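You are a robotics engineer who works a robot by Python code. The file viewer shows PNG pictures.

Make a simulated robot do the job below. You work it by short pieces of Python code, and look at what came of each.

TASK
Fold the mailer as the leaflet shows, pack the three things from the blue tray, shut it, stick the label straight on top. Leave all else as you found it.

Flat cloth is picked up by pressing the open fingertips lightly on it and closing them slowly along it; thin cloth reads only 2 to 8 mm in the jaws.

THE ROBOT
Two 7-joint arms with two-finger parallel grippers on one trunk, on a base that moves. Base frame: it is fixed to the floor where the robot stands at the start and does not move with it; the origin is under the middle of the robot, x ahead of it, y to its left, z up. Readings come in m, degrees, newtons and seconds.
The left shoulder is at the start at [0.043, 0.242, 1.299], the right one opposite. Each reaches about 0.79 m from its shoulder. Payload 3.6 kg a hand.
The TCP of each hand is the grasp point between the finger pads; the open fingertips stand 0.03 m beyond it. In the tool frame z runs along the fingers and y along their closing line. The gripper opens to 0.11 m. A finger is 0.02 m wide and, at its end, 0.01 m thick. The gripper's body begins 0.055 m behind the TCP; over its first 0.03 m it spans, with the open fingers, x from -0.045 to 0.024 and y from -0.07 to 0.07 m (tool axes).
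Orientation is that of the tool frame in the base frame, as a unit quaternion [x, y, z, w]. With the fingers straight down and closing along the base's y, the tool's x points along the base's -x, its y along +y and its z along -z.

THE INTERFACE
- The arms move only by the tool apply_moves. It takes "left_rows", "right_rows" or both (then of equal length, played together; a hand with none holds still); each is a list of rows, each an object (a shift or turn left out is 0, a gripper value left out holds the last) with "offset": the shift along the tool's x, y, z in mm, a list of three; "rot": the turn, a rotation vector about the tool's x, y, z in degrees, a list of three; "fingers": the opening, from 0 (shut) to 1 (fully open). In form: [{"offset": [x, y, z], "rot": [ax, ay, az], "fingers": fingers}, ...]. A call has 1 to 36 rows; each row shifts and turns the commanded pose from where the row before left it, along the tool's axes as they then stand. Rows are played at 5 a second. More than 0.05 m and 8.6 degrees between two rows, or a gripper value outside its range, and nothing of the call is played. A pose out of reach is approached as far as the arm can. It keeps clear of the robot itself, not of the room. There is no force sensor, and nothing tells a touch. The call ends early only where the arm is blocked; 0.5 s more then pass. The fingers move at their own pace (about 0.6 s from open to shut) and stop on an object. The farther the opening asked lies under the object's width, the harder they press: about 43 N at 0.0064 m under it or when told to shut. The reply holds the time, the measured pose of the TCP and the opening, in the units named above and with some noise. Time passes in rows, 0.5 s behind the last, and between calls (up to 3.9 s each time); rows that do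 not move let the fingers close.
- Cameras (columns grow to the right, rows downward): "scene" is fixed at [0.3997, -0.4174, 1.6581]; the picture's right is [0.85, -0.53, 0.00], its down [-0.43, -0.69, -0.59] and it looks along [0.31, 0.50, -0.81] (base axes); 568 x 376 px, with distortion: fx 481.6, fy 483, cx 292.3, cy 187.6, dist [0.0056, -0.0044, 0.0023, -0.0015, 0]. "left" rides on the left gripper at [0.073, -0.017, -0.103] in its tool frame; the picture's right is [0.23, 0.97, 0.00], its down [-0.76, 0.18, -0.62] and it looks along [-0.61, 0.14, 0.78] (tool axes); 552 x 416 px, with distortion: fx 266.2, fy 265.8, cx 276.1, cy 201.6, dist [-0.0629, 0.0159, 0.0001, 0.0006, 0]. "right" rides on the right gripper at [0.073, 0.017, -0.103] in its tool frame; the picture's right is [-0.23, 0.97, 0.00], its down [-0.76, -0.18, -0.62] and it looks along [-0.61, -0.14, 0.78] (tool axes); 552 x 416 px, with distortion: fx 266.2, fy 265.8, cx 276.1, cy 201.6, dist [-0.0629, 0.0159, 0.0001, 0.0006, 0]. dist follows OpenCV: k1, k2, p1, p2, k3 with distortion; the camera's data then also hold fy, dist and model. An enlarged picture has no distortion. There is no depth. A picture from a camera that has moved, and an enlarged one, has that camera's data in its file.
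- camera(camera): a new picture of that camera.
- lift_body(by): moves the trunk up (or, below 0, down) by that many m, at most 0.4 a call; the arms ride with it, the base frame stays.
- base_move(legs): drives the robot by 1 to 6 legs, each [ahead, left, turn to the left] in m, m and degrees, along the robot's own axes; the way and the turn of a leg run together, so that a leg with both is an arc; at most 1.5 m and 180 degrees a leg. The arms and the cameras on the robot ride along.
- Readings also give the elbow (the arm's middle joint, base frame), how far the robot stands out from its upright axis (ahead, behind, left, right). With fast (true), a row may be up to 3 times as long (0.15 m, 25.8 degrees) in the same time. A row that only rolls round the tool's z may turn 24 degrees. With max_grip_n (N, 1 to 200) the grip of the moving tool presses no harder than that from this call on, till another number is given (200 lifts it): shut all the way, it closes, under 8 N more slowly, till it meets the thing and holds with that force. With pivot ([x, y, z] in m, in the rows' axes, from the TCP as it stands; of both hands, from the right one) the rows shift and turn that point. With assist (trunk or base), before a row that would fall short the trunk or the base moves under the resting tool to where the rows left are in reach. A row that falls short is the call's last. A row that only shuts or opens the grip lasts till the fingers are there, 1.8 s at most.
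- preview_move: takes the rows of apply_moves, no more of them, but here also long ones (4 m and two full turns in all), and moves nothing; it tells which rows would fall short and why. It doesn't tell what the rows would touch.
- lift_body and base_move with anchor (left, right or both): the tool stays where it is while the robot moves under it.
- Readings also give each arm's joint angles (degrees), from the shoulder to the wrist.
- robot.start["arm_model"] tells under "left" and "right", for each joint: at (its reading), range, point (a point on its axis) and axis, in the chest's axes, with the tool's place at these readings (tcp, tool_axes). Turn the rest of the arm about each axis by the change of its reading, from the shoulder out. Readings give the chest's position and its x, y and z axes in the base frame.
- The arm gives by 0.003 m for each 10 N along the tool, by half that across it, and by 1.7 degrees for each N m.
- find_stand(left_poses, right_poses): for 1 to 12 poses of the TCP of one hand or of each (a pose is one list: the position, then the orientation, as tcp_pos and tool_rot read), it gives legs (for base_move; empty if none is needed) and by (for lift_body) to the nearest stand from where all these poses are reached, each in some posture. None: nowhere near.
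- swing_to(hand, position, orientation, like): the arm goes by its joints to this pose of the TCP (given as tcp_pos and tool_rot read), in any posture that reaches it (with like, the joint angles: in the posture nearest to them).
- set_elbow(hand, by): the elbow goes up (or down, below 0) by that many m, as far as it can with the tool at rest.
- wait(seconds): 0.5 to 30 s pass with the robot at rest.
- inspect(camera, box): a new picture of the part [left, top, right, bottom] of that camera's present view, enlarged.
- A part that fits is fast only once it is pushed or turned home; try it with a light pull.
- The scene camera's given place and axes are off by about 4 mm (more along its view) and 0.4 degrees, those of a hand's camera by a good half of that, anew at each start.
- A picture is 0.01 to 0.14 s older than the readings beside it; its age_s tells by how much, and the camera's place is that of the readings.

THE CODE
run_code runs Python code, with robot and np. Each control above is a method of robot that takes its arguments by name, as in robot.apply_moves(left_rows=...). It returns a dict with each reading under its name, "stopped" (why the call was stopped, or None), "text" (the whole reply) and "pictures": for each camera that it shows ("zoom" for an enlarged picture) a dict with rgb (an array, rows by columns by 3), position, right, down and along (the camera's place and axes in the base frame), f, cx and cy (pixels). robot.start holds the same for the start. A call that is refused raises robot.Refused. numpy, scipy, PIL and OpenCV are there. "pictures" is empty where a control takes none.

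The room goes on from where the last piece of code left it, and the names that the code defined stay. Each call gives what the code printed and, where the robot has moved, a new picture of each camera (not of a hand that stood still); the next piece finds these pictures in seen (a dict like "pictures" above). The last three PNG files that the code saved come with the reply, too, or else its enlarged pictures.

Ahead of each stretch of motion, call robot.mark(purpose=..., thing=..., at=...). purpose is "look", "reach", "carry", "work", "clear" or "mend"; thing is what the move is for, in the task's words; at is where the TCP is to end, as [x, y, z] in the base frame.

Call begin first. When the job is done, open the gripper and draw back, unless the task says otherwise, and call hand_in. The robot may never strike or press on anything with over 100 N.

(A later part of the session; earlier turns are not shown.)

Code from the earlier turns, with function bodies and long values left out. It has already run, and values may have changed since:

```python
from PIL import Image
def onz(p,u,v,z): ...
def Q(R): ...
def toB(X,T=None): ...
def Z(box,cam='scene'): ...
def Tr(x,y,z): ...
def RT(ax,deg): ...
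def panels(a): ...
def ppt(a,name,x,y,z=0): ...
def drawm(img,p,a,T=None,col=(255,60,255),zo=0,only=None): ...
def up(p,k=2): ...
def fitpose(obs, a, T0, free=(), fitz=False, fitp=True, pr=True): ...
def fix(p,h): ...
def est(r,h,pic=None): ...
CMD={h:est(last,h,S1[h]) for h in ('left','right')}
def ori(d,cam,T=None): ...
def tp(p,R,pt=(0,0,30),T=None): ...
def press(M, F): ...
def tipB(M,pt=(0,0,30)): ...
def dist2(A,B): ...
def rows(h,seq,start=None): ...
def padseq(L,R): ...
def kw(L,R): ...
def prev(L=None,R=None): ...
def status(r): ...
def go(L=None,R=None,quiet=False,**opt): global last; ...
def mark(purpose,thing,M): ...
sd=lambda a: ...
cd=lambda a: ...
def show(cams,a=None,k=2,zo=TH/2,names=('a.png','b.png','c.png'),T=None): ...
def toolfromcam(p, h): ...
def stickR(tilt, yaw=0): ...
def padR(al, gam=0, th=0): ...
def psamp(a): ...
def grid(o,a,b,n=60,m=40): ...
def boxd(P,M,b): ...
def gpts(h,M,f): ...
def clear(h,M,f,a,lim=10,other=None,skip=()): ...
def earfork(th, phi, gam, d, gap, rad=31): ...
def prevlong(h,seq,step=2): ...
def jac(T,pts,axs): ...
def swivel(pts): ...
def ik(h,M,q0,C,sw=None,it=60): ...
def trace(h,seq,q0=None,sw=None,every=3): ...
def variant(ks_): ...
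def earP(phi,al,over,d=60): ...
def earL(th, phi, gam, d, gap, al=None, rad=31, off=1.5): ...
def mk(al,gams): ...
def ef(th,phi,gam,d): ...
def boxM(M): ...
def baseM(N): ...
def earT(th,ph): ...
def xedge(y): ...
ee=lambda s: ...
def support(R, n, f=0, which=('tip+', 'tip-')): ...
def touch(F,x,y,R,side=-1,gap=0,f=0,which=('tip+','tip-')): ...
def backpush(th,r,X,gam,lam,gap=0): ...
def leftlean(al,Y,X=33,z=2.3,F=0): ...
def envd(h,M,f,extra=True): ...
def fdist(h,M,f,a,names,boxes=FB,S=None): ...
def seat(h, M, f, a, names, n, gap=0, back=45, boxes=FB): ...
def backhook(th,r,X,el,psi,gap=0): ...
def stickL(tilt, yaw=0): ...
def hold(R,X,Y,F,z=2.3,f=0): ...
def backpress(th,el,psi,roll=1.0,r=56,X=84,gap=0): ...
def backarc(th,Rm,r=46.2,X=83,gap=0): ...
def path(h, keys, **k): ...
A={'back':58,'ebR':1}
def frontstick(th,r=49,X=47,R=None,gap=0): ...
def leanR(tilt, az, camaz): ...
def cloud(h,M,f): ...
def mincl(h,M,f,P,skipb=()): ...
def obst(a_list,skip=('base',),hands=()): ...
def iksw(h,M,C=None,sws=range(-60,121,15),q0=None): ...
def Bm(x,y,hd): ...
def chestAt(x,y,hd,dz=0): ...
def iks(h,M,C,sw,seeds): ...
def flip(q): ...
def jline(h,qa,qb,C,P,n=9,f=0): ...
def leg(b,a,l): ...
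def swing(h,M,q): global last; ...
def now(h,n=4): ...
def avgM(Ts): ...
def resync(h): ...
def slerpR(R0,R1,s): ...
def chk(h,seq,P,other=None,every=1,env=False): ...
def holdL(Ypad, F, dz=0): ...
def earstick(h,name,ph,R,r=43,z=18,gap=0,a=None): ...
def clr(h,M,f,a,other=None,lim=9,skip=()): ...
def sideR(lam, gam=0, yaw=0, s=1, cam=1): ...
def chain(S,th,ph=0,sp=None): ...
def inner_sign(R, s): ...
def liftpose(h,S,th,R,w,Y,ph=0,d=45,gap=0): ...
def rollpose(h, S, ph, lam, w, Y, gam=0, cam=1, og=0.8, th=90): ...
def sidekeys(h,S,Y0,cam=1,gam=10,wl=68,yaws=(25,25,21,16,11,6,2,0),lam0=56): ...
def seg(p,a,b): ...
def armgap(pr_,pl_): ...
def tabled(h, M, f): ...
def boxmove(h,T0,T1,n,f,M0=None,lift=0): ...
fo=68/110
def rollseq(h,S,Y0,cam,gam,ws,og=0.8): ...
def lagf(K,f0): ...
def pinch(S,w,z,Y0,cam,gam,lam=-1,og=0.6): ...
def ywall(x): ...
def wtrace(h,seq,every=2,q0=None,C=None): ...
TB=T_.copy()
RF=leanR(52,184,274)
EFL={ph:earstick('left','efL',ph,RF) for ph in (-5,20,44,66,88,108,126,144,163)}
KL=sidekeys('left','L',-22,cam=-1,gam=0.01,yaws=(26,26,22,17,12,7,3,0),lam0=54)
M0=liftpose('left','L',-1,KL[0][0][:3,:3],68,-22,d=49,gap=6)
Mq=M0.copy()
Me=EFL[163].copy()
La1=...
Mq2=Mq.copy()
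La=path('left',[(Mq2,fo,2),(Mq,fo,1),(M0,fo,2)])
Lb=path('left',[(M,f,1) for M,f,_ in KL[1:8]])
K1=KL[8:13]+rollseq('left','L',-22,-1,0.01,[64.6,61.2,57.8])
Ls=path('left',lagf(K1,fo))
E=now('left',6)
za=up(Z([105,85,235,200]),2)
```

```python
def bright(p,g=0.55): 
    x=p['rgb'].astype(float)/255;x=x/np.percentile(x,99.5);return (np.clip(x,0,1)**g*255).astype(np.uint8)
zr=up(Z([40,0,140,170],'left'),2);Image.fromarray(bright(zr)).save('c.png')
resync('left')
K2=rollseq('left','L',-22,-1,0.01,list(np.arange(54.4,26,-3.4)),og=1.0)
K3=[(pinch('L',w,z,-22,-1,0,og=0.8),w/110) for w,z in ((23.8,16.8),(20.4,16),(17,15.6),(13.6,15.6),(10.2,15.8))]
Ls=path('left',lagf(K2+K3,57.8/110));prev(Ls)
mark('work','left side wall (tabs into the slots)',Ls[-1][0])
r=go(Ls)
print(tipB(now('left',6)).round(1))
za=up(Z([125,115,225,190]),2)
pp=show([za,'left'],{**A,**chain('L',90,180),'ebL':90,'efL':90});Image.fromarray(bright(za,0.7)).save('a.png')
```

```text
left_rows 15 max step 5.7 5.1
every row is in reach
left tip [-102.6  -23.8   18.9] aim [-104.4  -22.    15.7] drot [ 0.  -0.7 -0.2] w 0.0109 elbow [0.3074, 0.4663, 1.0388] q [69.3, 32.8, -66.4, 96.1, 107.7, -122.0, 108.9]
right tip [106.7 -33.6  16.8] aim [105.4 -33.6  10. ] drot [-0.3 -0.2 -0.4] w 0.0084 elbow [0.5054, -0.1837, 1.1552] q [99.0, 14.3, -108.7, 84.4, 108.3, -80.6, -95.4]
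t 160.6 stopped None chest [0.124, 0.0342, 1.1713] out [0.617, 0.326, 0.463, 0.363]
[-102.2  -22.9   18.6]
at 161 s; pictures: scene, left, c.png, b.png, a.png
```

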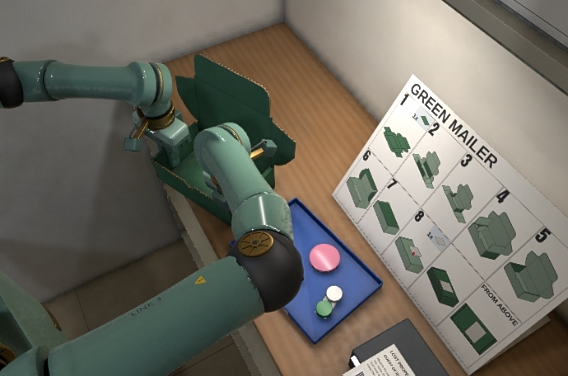

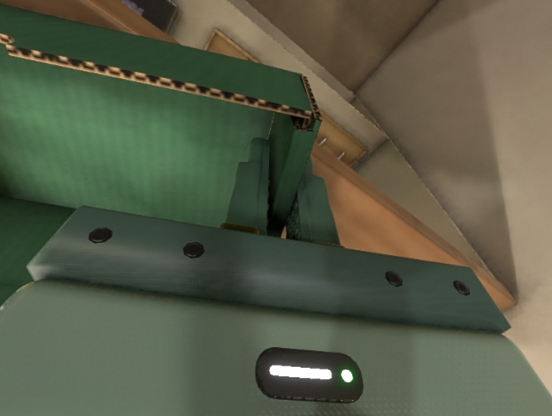

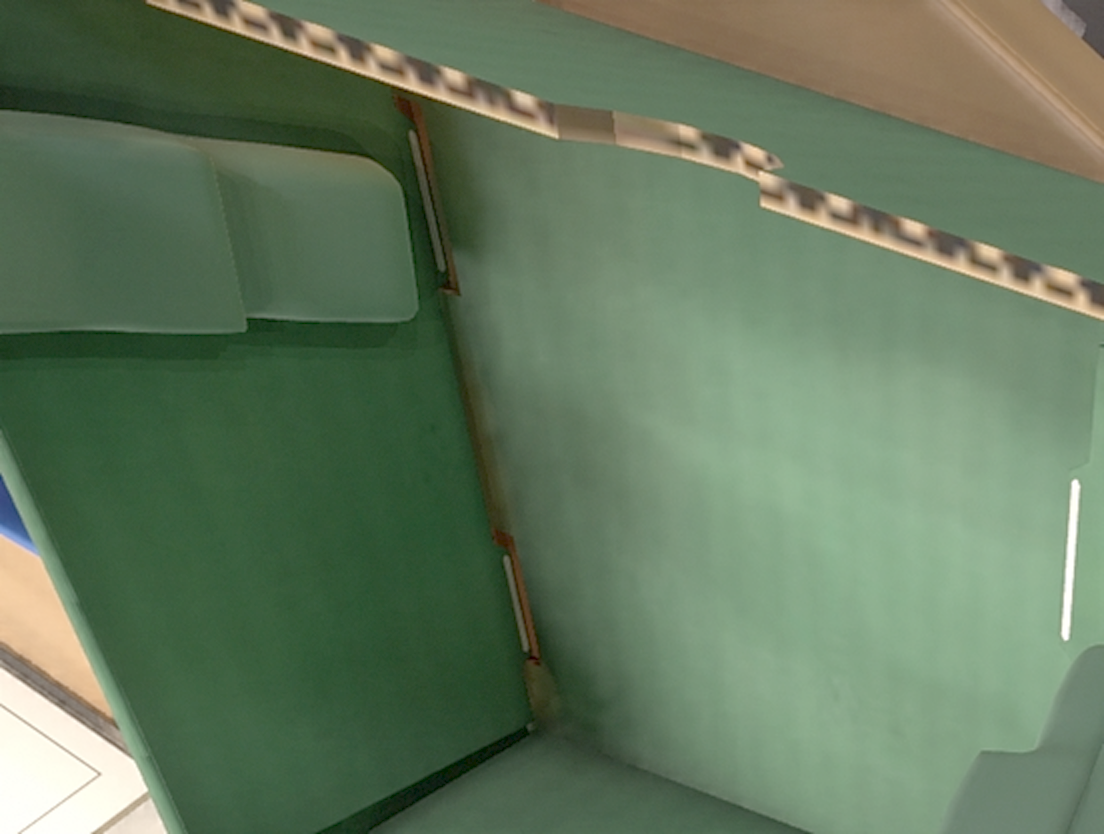

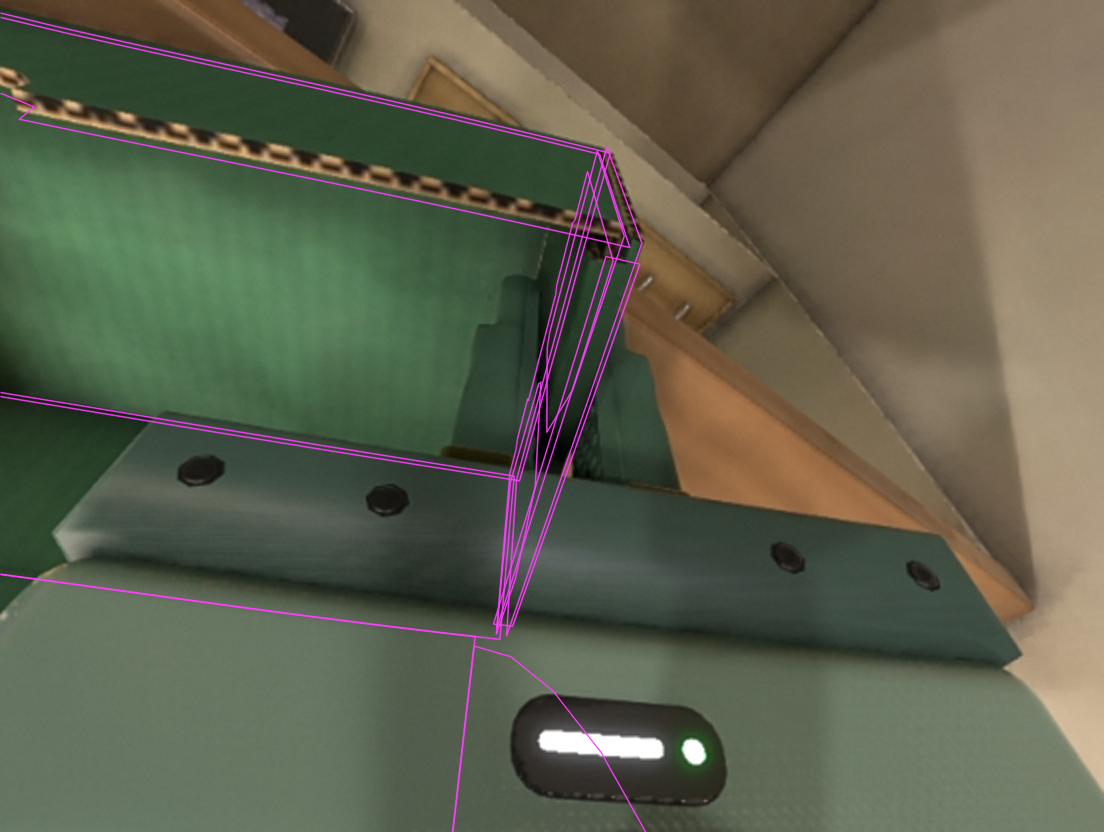

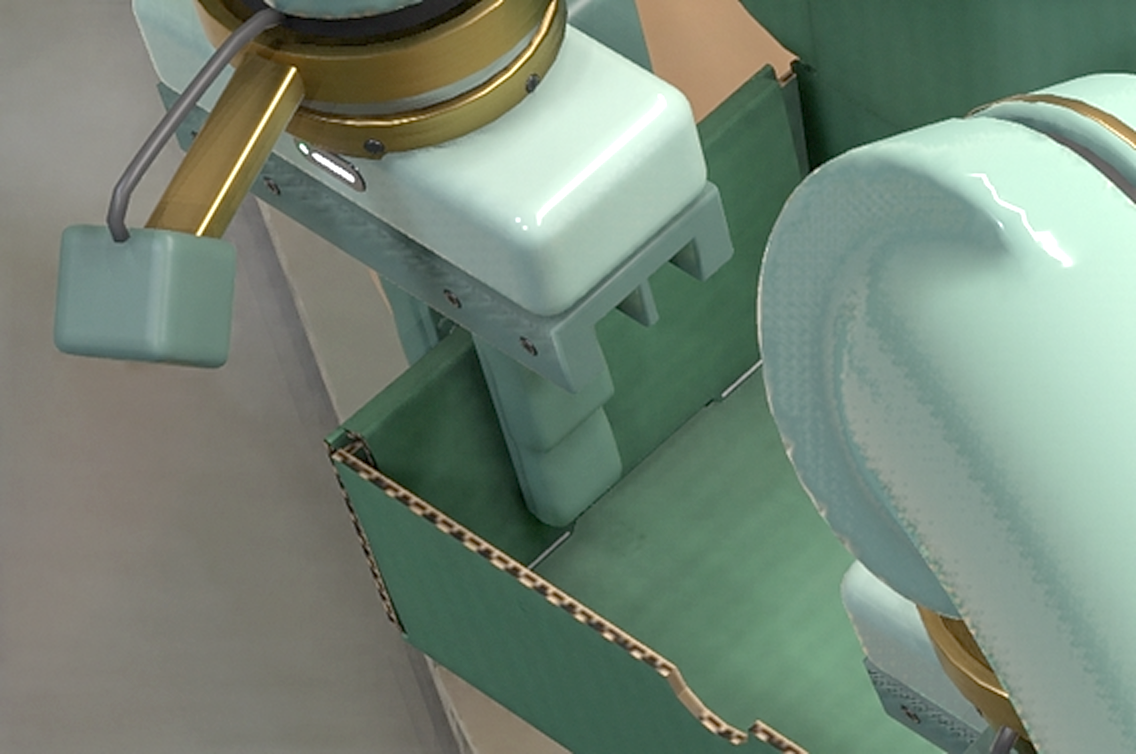

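```python
M=pinch('L',8.4,16,-22,-1,0,lam=0,og=0.8)
r=go([(M,6/110),(M,2/110),(M,2/110)])
print(tipB(now('left',6)).round(1))
za=up(Z([150,145,210,190]),2);Image.fromarray(bright(za,0.7)).save('a.png')
zb=up(Z([230,70,350,170],'left'),2);Image.fromarray(bright(zb,0.6)).save('b.png')
```

```text
left tip [-103.1  -24.    18.8] aim [-105.2  -22.    16. ] drot [-0.1  0.  -0.1] w 0.0087 elbow [0.3085, 0.4667, 1.0379] q [69.0, 33.2, -66.2, 96.4, 107.5, -121.6, 108.5]
right tip [106.7 -33.5  16.8] aim [105.4 -33.6  10. ] drot [-0.3 -0.1 -0.4] w 0.0084 elbow [0.5054, -0.1837, 1.1552] q [99.0, 14.3, -108.7, 84.4, 108.3, -80.6, -95.4]
t 166.1 stopped None chest [0.1241, 0.0341, 1.1713] out [0.617, 0.326, 0.464, 0.363]
[-103.2  -22.9   17.8]
at 166 s; pictures: scene, a.png, b.png
```

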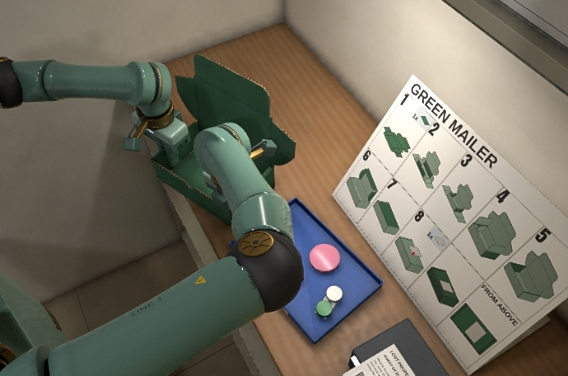

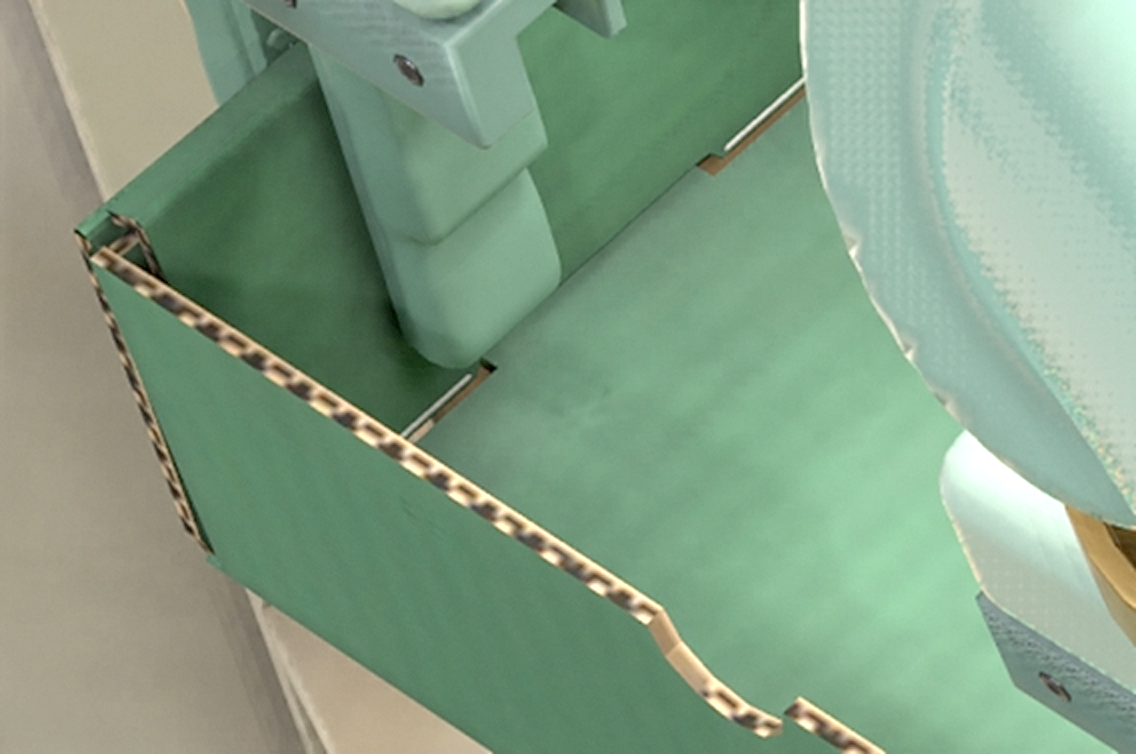

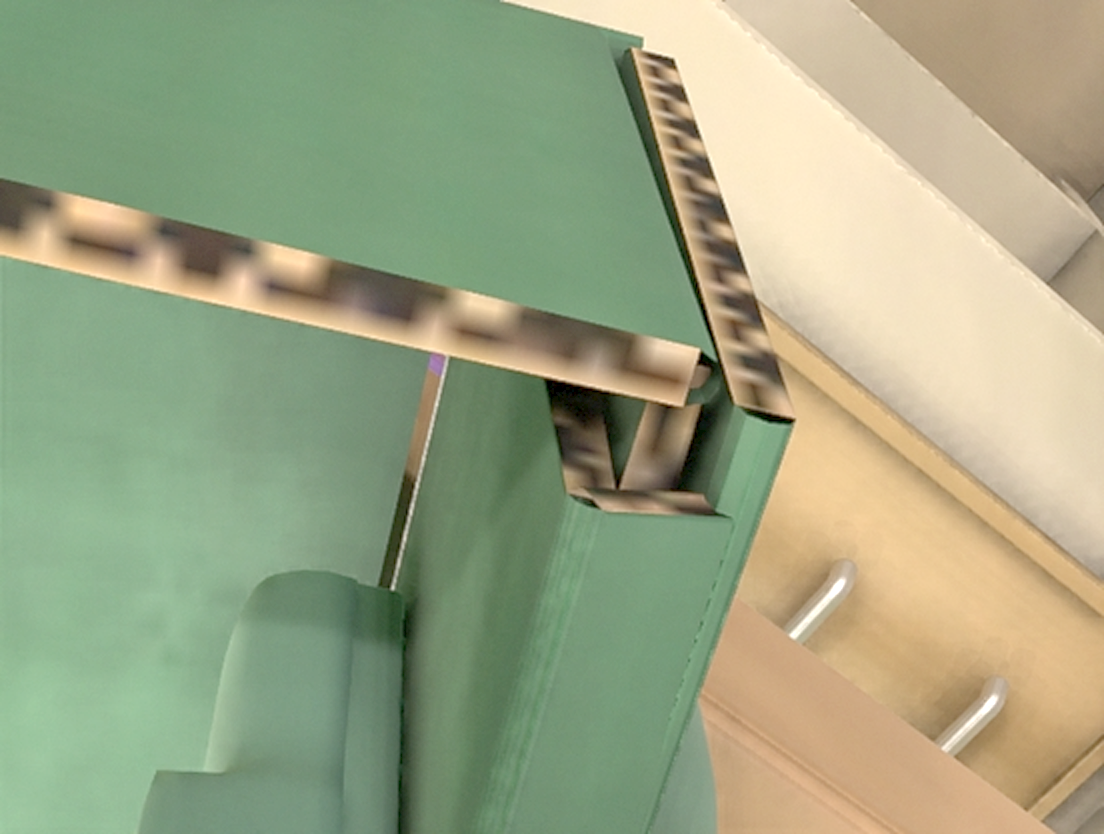

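```python
def onX(p,u,v,X):
    o=toB(p['position']);d=toB(onz(p,u,v,0.8303))-o;return (o+d*(X-o[0])/d[0]).round(1)
print('right wall: slot near corners',toB(onz(zr,459,292,0.8326)).round(1),toB(onz(zr,513,536,0.8326)).round(1),toB(onz(zr,540,660,0.8326)).round(1))
Xs=toB(onz(zr,513,536,0.8326))[0]
for X in (Xs+1.5,Xs+2.5,Xs+3.5): print(round(X,1),'white',onX(zr,507,558,X),onX(zr,526,650,X),'edge',onX(zr,493,538,X))
resync('left');M=CMD['left'].copy();M[2,3]+=0.0006
mark('clear','left side wall',M)
r=go([(M,14/110),(M,26/110)],quiet=True)
za=up(Z([150,145,210,190]),2);Image.fromarray(bright(za,0.7)).save('a.png')
zb=up(Z([230,70,350,170],'left'),2);Image.fromarray(bright(zb,0.6)).save('b.png')
```

```text
right wall: slot near corners [ 98.5 -21.5   2.3] [98.4 19.2  2.3] [98.5 44.   2.3]
99.9 white [99.9 23.6  3.2] [99.9 41.9  3.6] edge [99.9 19.3  5.1]
100.9 white [100.9  24.2   2.3] [100.9  42.6   2.7] edge [100.9  19.8   4.2]
101.9 white [101.9  24.7   1.4] [101.9  43.3   1.8] edge [101.9  20.4   3.4]
at 167 s; pictures: scene, left, a.png, b.png
```

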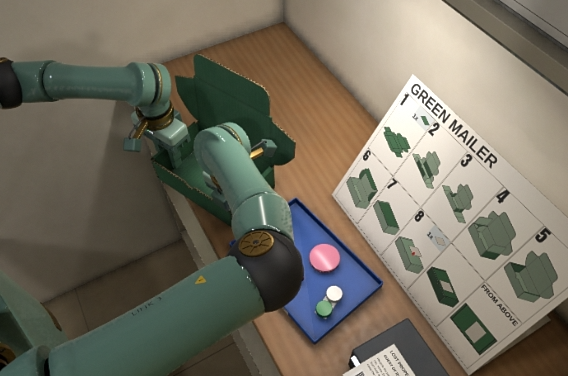

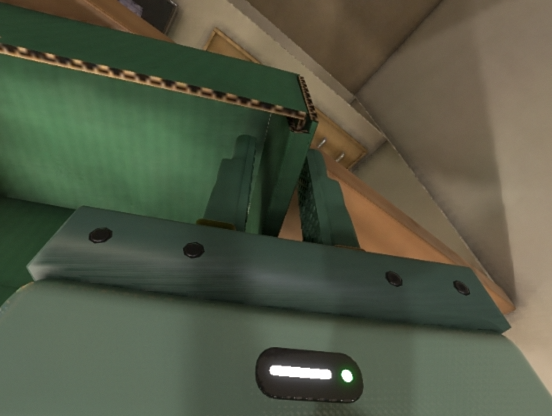

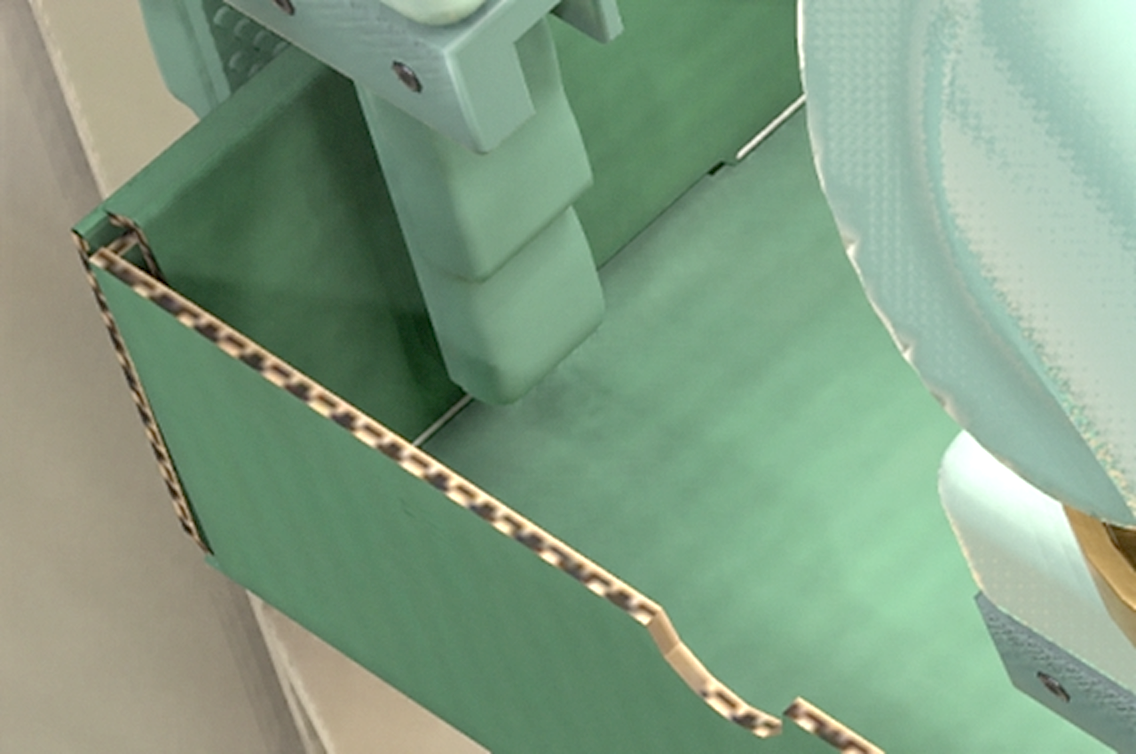

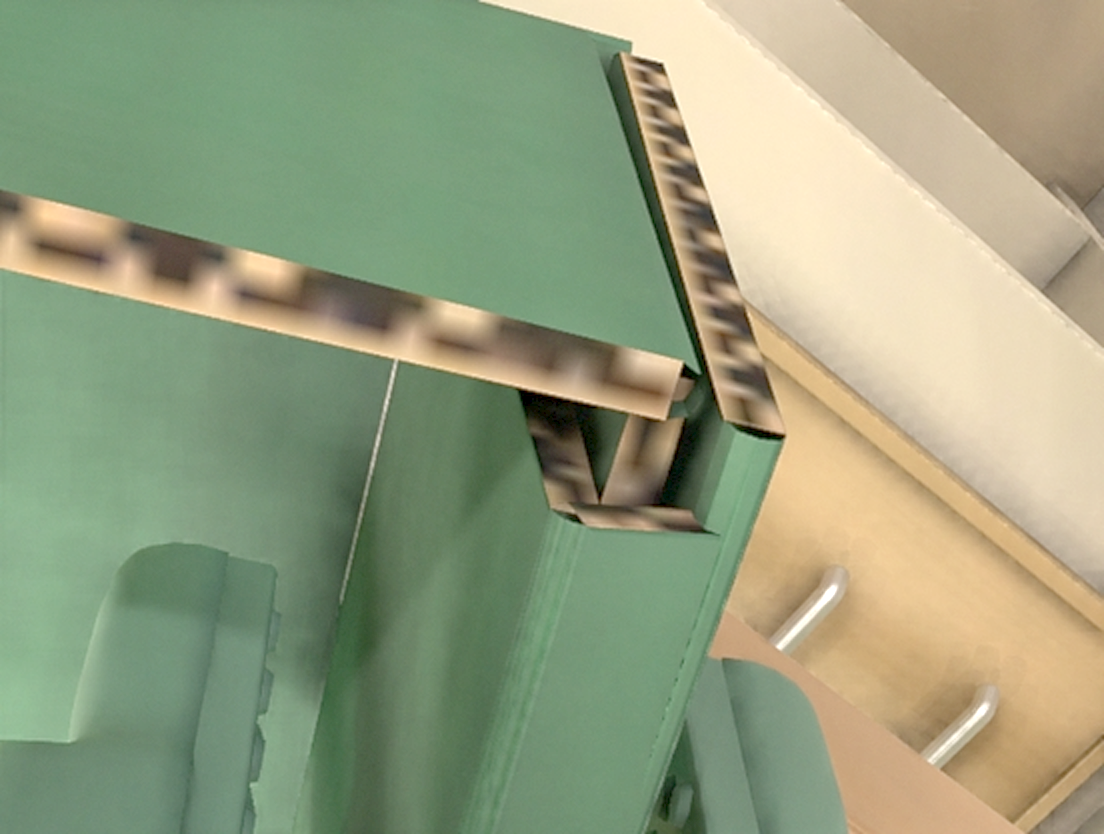

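```python
zc=up(Z([180,146,198,160]),2);Image.fromarray(bright(zc,0.7)).save('a.png')
c0=toB(onz(za,711,176,0.8326));print('slot corner',c0.round(1))
for dx in (0,0.6,1.15,1.8): print(dx,onX(za,738,157,c0[0]-dx),onX(za,800,100,c0[0]-dx))
d=toB(za['position'])-np.array([-100,20,2]);print('view',d/np.linalg.norm(d))
zd=up(Z([258,105,282,150],'left'),2);Image.fromarray(bright(zd,0.6)).save('b.png')
```

```text
slot corner [-98.5  20.2   2.3]
0 [-98.5  25.2   1.4] [-98.5  37.3   1.7]
0.6 [-99.1  25.6   0.6] [-99.1  37.8   0.9]
1.15 [-99.6  26.   -0.2] [-99.6  38.2   0.1]
1.8 [-100.3   26.5   -1.1] [-100.3   38.6   -0.8]
view [ 0.5409 -0.3814  0.7496]
at 167 s; pictures: a.png, b.png
```

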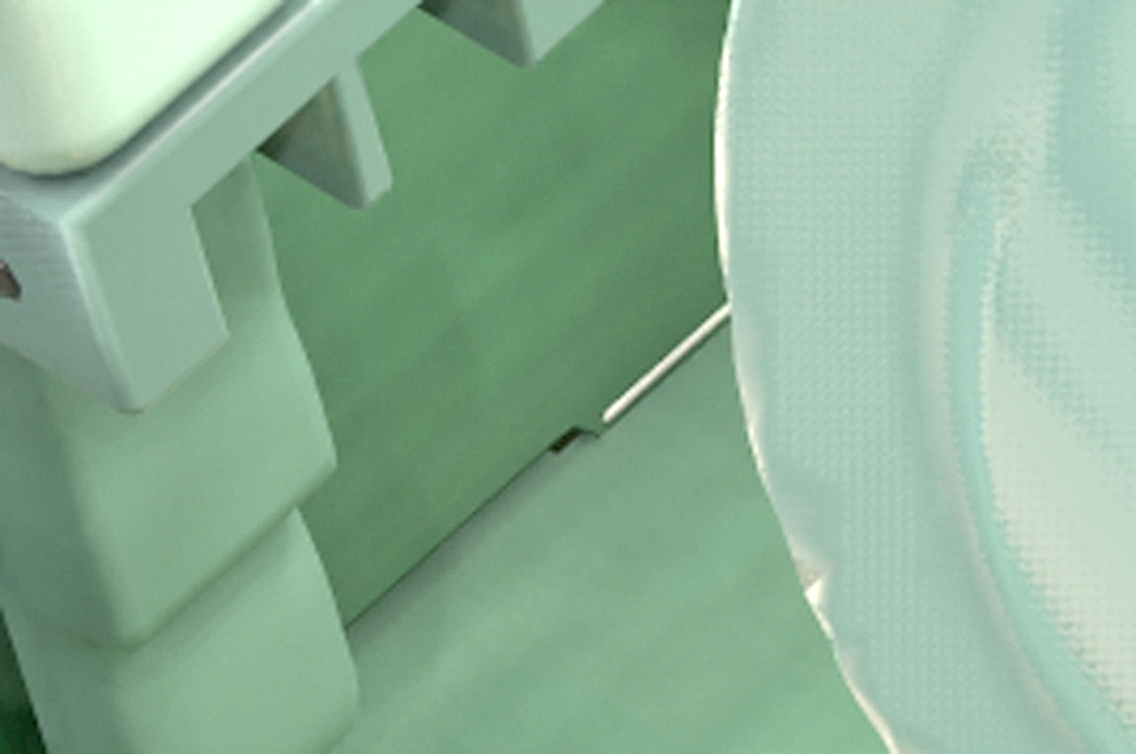

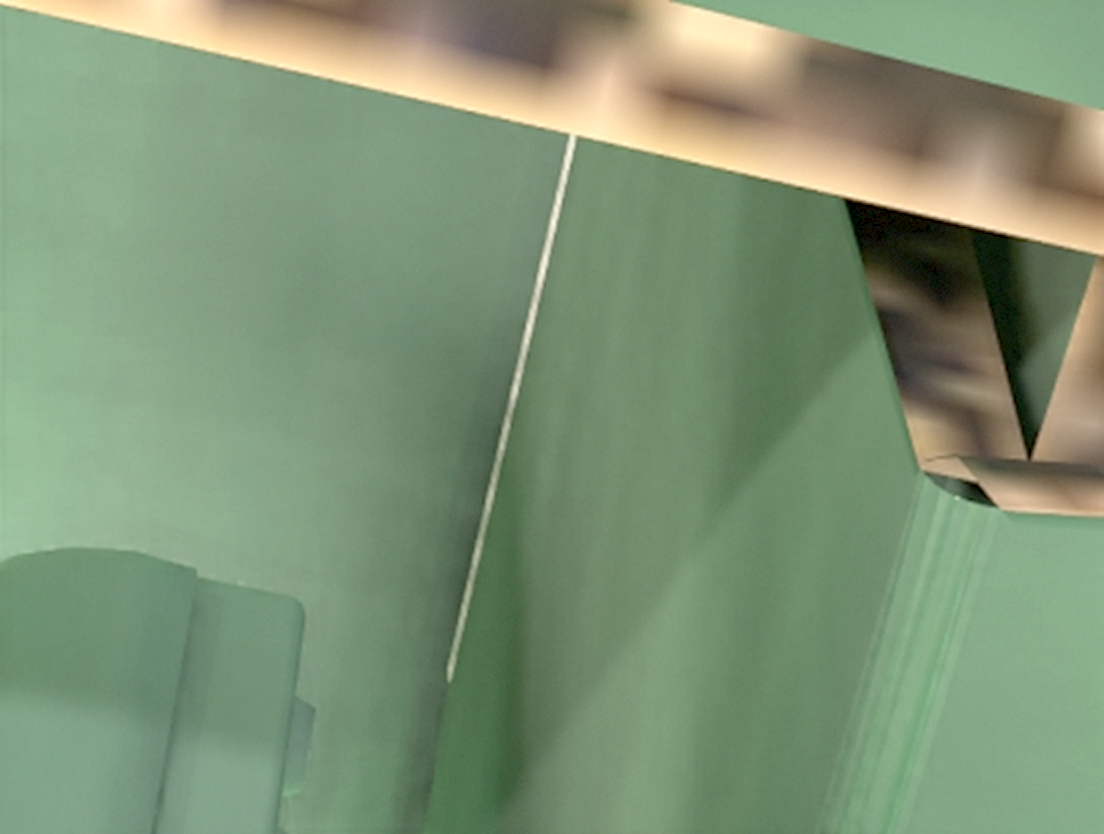

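```python
ze=up(Z([0,180,70,240],'right'),2);Image.fromarray(bright(ze,0.6)).save('a.png')
print(toB(ze['position']).round())
```

```text
[123.  25. 158.]
at 167 s; pictures: a.png
```

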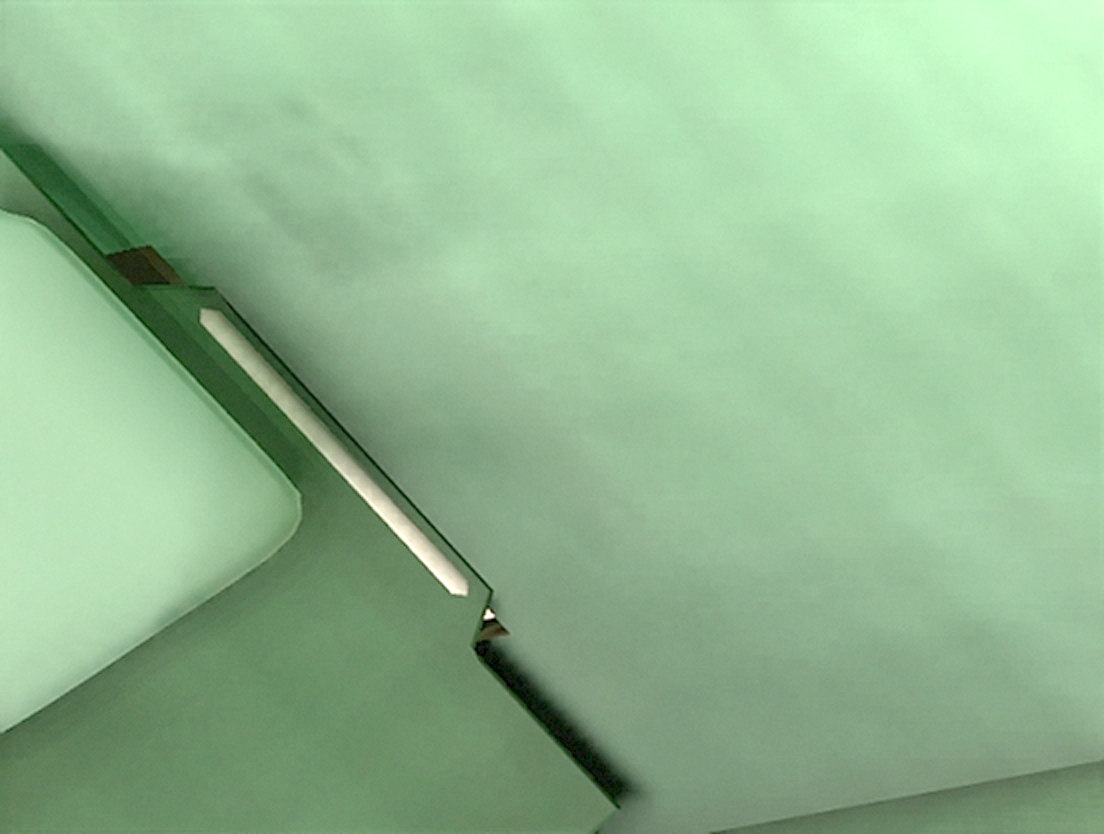

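```python
resync('left');print(tipB(CMD['left']).round(1))
def innertip(S,X,z,w,Y0,cam,gam,lam=-5):
    s=1 if S=='R' else -1;R=sideR(lam,gam,0,s,cam);g=inner_sign(R,s)
    return tp([s*X,Y0,z],R,(0,g*w/2,30))
f26=26/110
ks=[(innertip('L',95,16.5,26,-23,-1,0),f26,1),(innertip('L',100.3,16,26,-23,-1,0),f26,2),(innertip('L',100.3,10,26,-23,-1,0),f26,3)]
mark('work','left side wall (press the tabs home)',ks[-1][0])
r=go(path('left',ks))
E=now('left',6);g=inner_sign(E[:3,:3],-1);print(tipB(E,(0,g*13,30)).round(1))
ze=up(Z([0,180,70,240],'right'),2);Image.fromarray(bright(ze,0.6)).save('a.png')
zc=up(Z([150,145,210,190]),2);Image.fromarray(bright(zc,0.7)).save('b.png')
```

```text
[-104.5  -23.1   17. ]
left tip [-110.5  -23.9   12.8] aim [-113.3  -23.    11.1] drot [ 0.3 -0.6 -0.3] w 0.0265 elbow [0.3143, 0.4649, 1.0445] q [70.6, 32.1, -69.5, 95.2, 107.9, -124.4, 111.2]
right tip [105.2 -34.   17.1] aim [105.4 -33.6  10. ] drot [-0.3 -0.  -0.3] w 0.0084 elbow [0.5054, -0.1837, 1.1552] q [99.0, 14.2, -108.7, 84.4, 108.3, -80.5, -95.4]
t 168.7 stopped None chest [0.1243, 0.0344, 1.1713] out [0.617, 0.326, 0.458, 0.362]
[-97.4 -21.7  11.6]
at 169 s; pictures: scene, left, a.png, b.png
```

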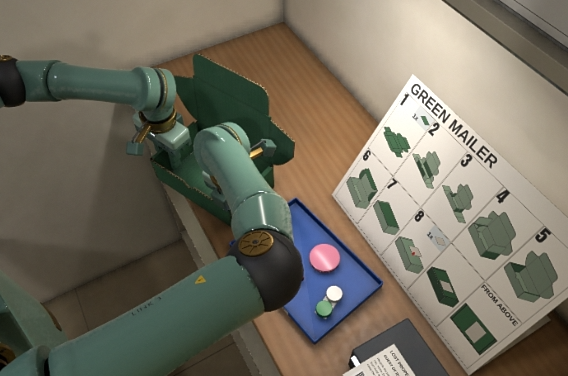

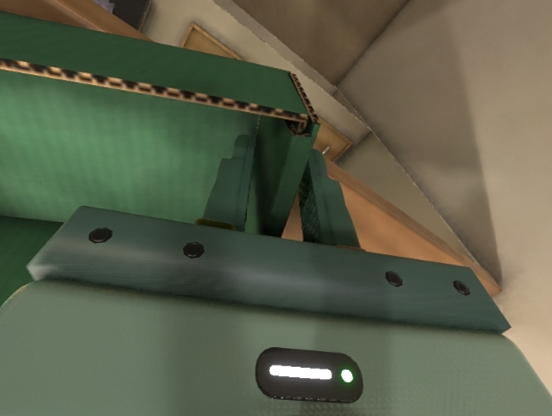

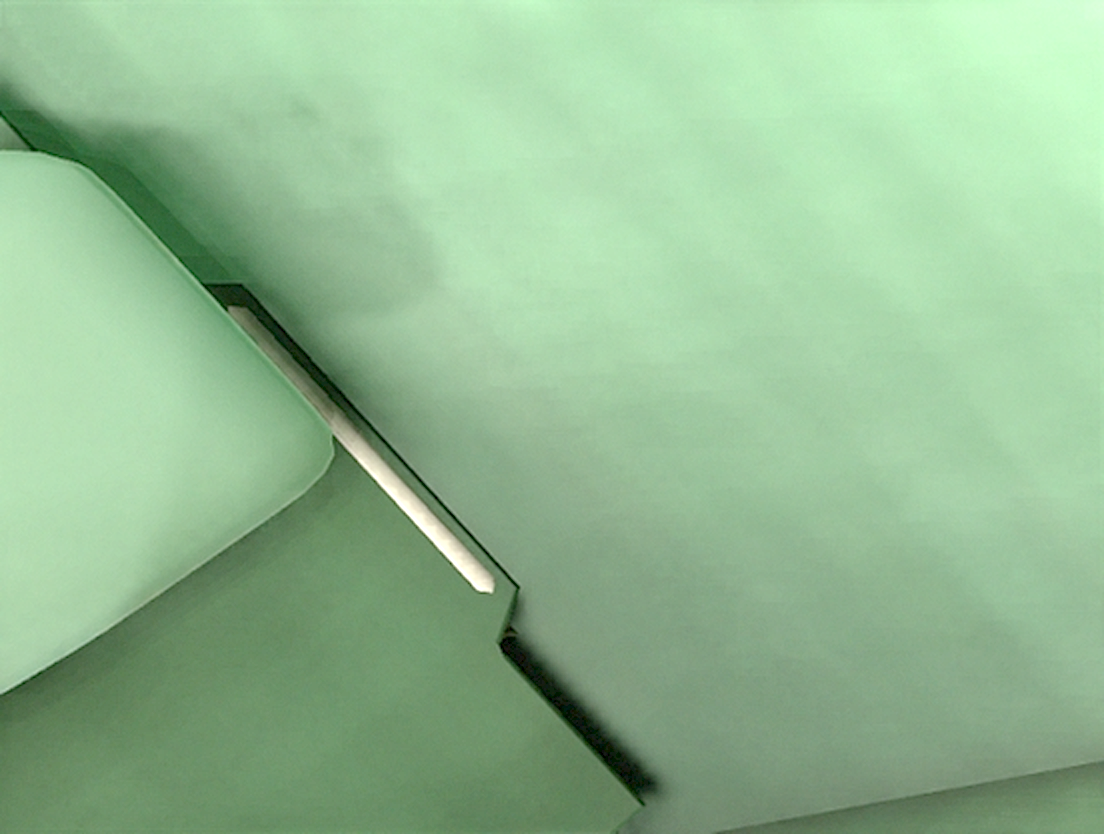

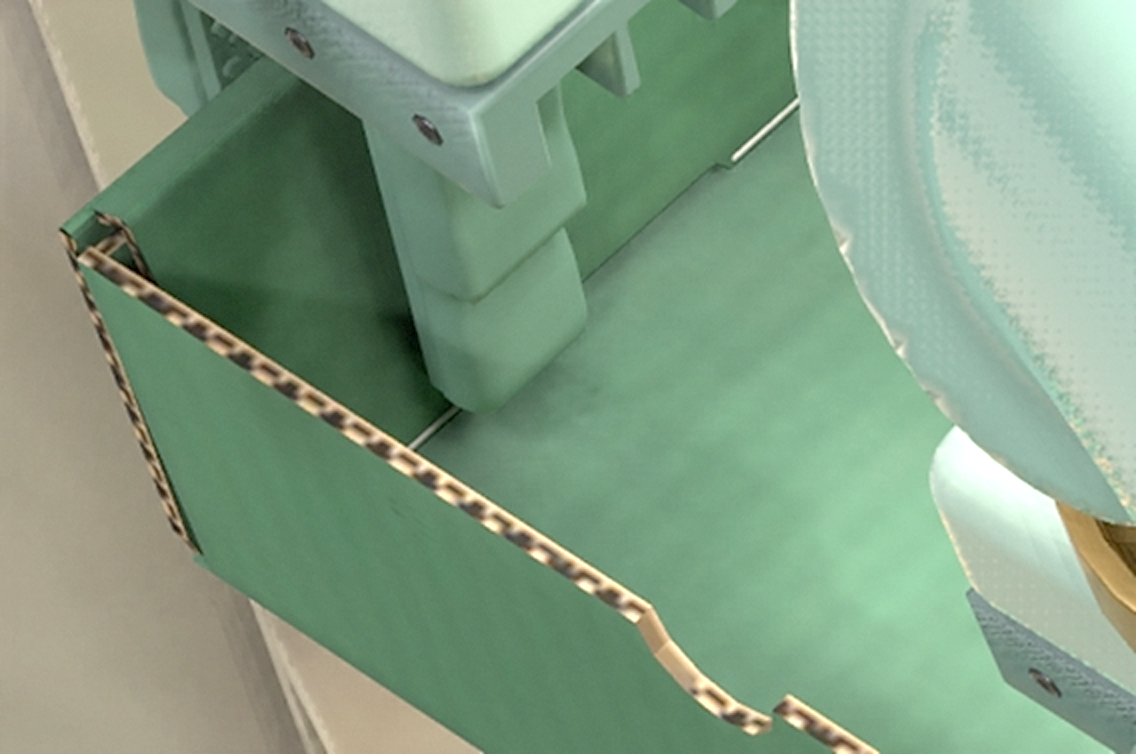

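```python
M=pinch('L',8.4,17,-23,-1,0,lam=0,og=0.8)
mark('mend','left side wall (tabs into the slots)',M)
k=innertip('L',96,15,26,-23,-1,0,lam=-3)
r=go(path('left',[(k,f26,1),(M,20/110,1),(M,2/110,1)]))
E=now('left',6);print(tipB(E).round(1))
ze=up(Z([0,180,70,240],'right'),2);Image.fromarray(bright(ze,0.6)).save('a.png')
zc=up(Z([150,145,210,190]),2);Image.fromarray(bright(zc,0.7)).save('b.png')
```

```text
left tip [-104.9  -23.    16.9] aim [-105.2  -23.    17. ] drot [ 0.1 -0.  -0.1] w 0.0086 elbow [0.3111, 0.4708, 1.0361] q [68.0, 33.1, -65.2, 96.3, 106.8, -122.0, 108.3]
right tip [105.2 -34.1  16.9] aim [105.4 -33.6  10. ] drot [-0.3  0.1 -0.2] w 0.0084 elbow [0.5025, -0.1876, 1.1565] q [98.8, 14.2, -108.7, 84.3, 108.2, -80.4, -95.6]
t 170.1 stopped None chest [0.1241, 0.0346, 1.1721] out [0.617, 0.326, 0.465, 0.362]
[-104.1  -20.9   16.5]
at 170 s; pictures: scene, left, a.png, b.png
```

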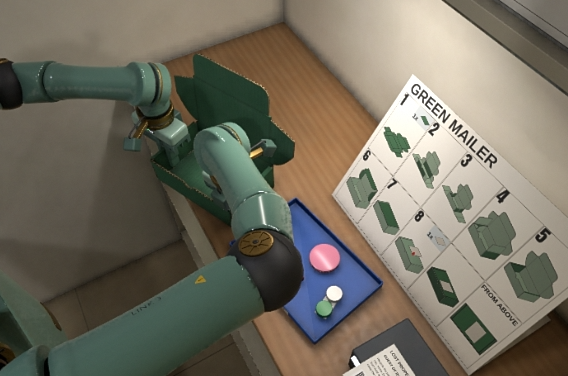

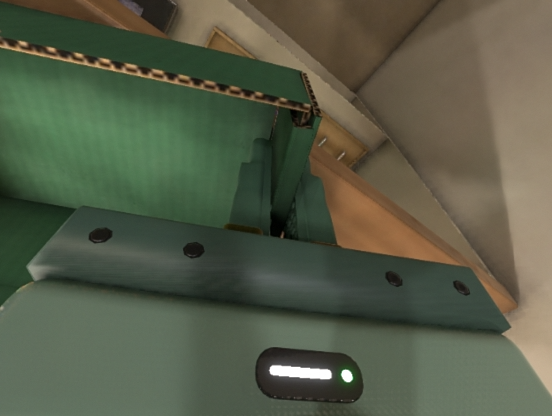

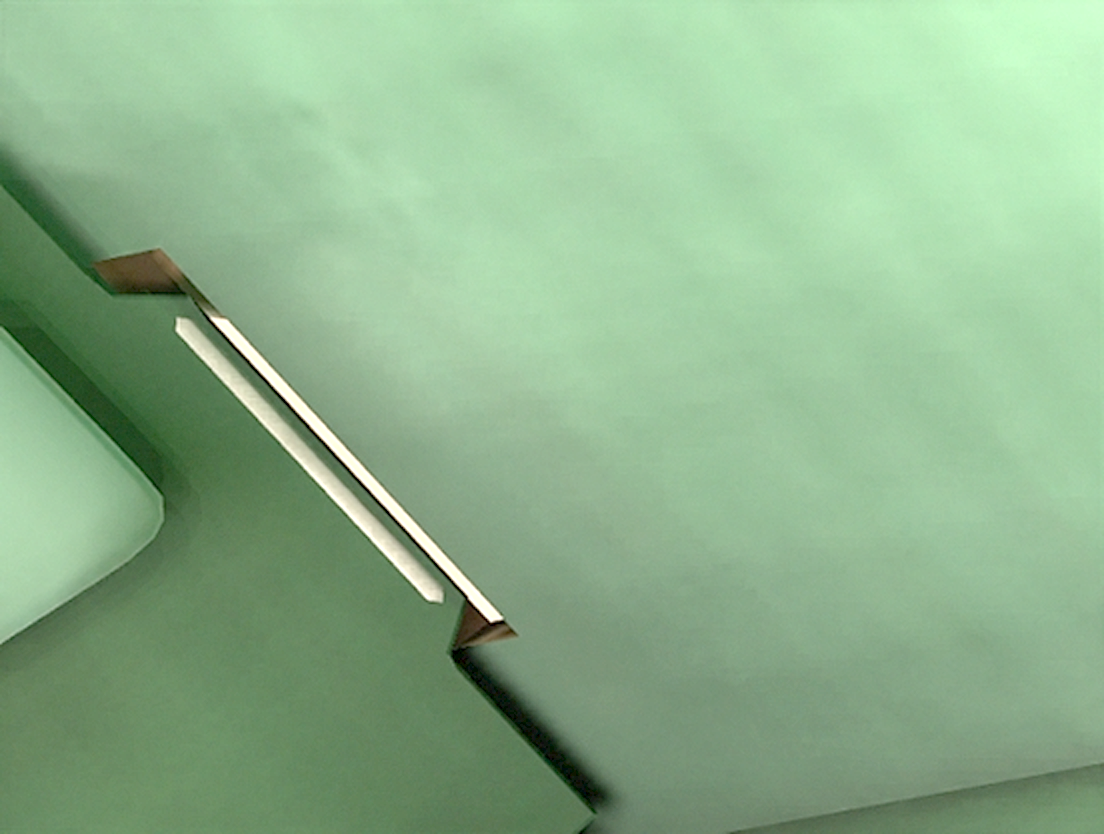

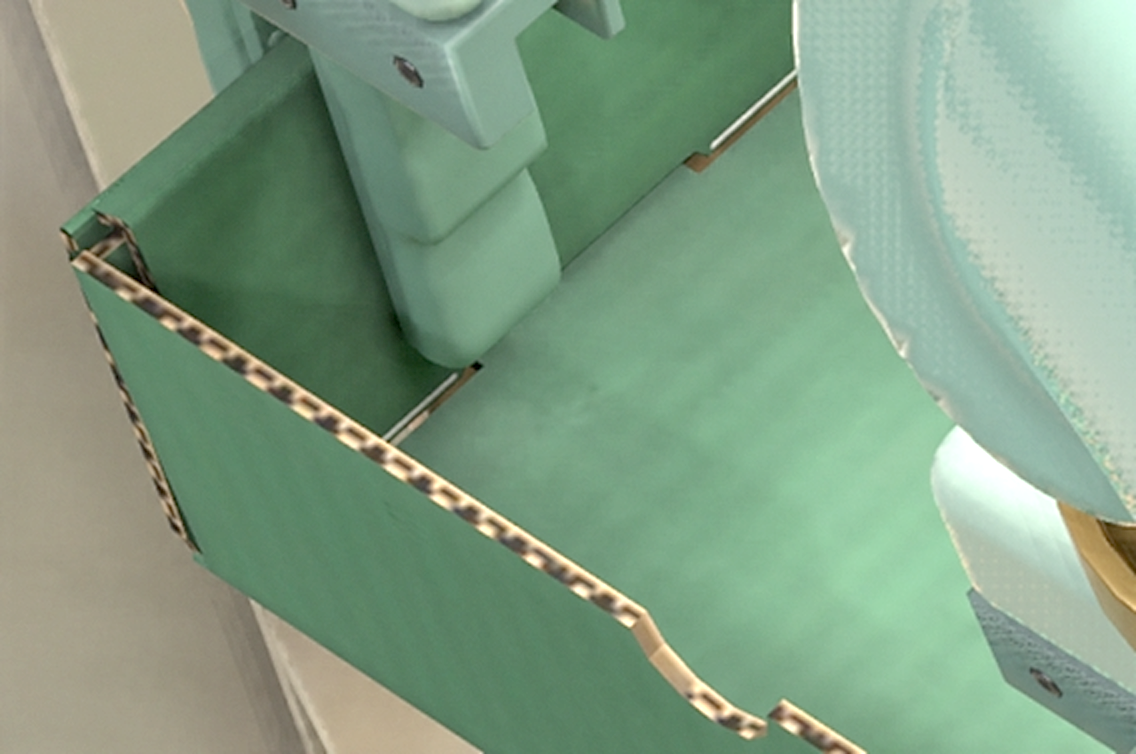

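```python
M0_=CMD['left'].copy();M1_=M0_.copy();M1_[:3,3]+=TB[:3,:3]@np.array([-0.0015,0,-0.001]);M2_=M1_.copy();M2_[2,3]-=0.007
mark('work','left side wall (press the tabs home)',M2_)
r=go(path('left',[(M1_,2/110,1),(M2_,2/110,3)]),max_grip_n=7)
E=now('left',6);print(tipB(E).round(1))
ze=up(Z([0,180,70,240],'right'),2);Image.fromarray(bright(ze,0.6)).save('a.png')
zc=up(Z([150,145,210,190]),2);Image.fromarray(bright(zc,0.7)).save('b.png')
```

```text
left tip [-104.8  -23.1   13.2] aim [-106.8  -23.     9. ] drot [ 0.2 -0.3 -0.2] w 0.0098 elbow [0.3063, 0.4674, 1.0318] q [67.4, 33.1, -64.9, 96.1, 105.9, -121.2, 107.4]
right tip [105.3 -33.9  17.1] aim [105.4 -33.6  10. ] drot [-0.3 -0.1 -0.2] w 0.0084 elbow [0.5017, -0.1868, 1.1571] q [98.8, 14.1, -108.7, 84.1, 108.2, -80.5, -95.6]
t 171.4 stopped None chest [0.1235, 0.0342, 1.1721] out [0.617, 0.326, 0.465, 0.362]
[-104.1  -22.1   13.4]
at 171 s; pictures: scene, left, a.png, b.png
```

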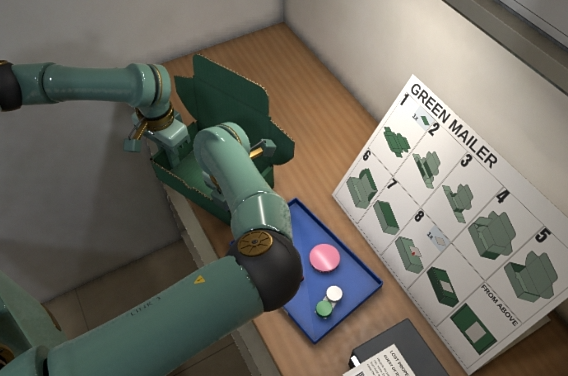

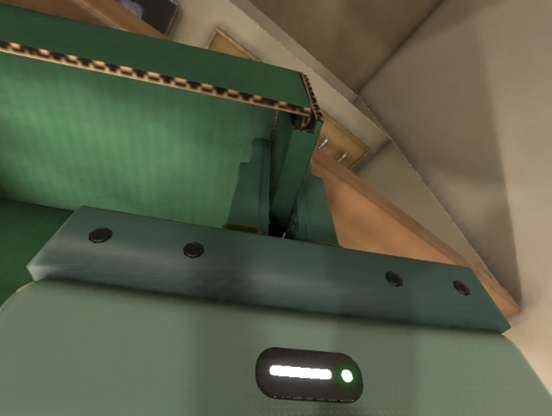

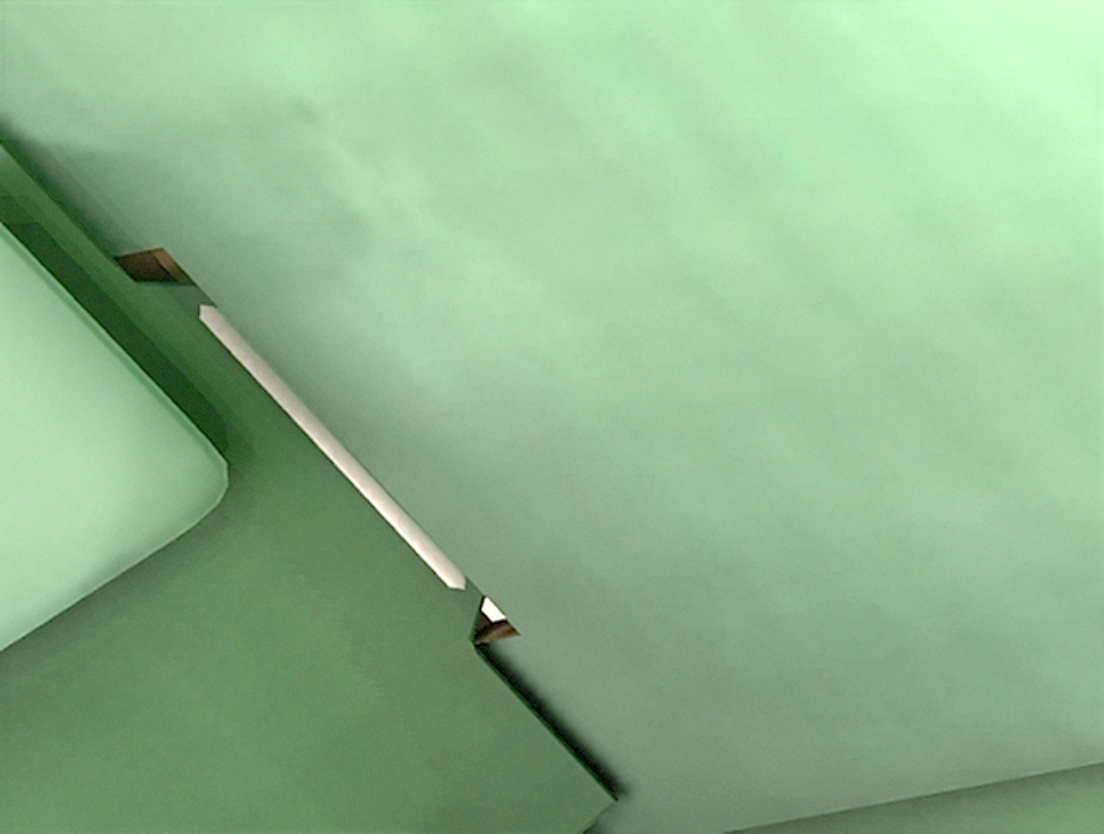

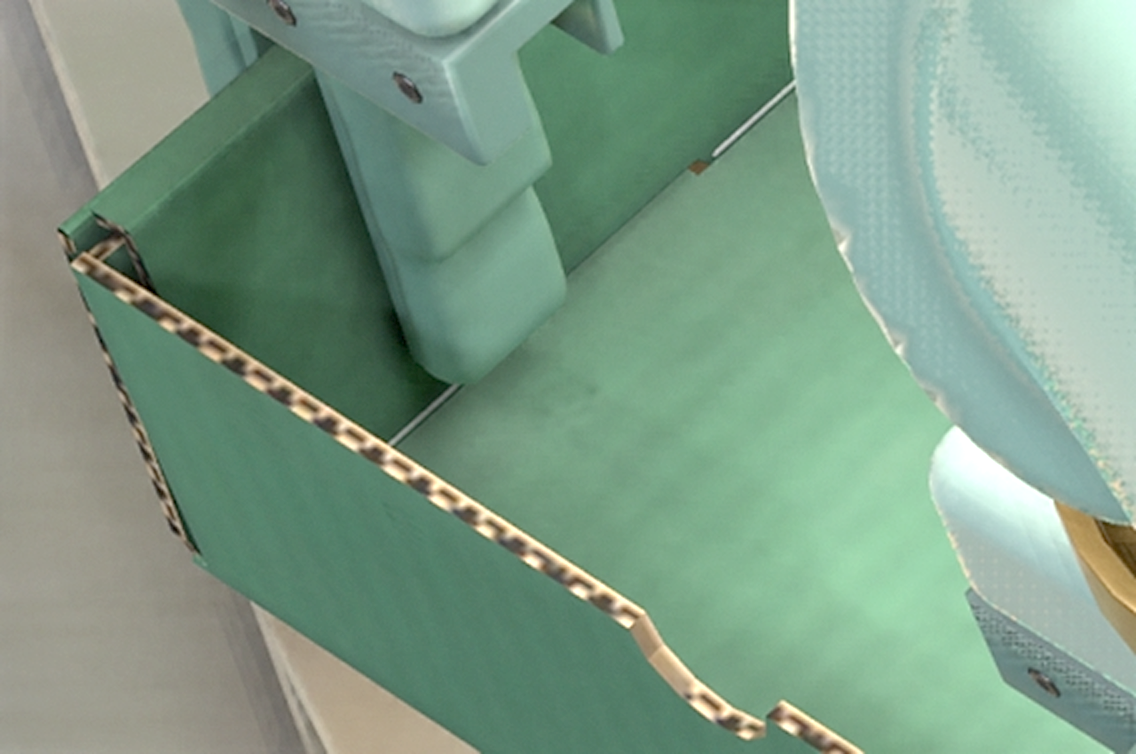

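```python
zb=up(Z([255,70,335,150],'left'),2);Image.fromarray(bright(zb,0.6)).save('b.png')
zs=up(Z([148,153,168,168]),2);Image.fromarray(bright(zs,0.7)).save('a.png')
print(toB(zb['position']).round(1))
```

```text
[-87.7 -94.1 146.7]
at 171 s; pictures: b.png, a.png
```

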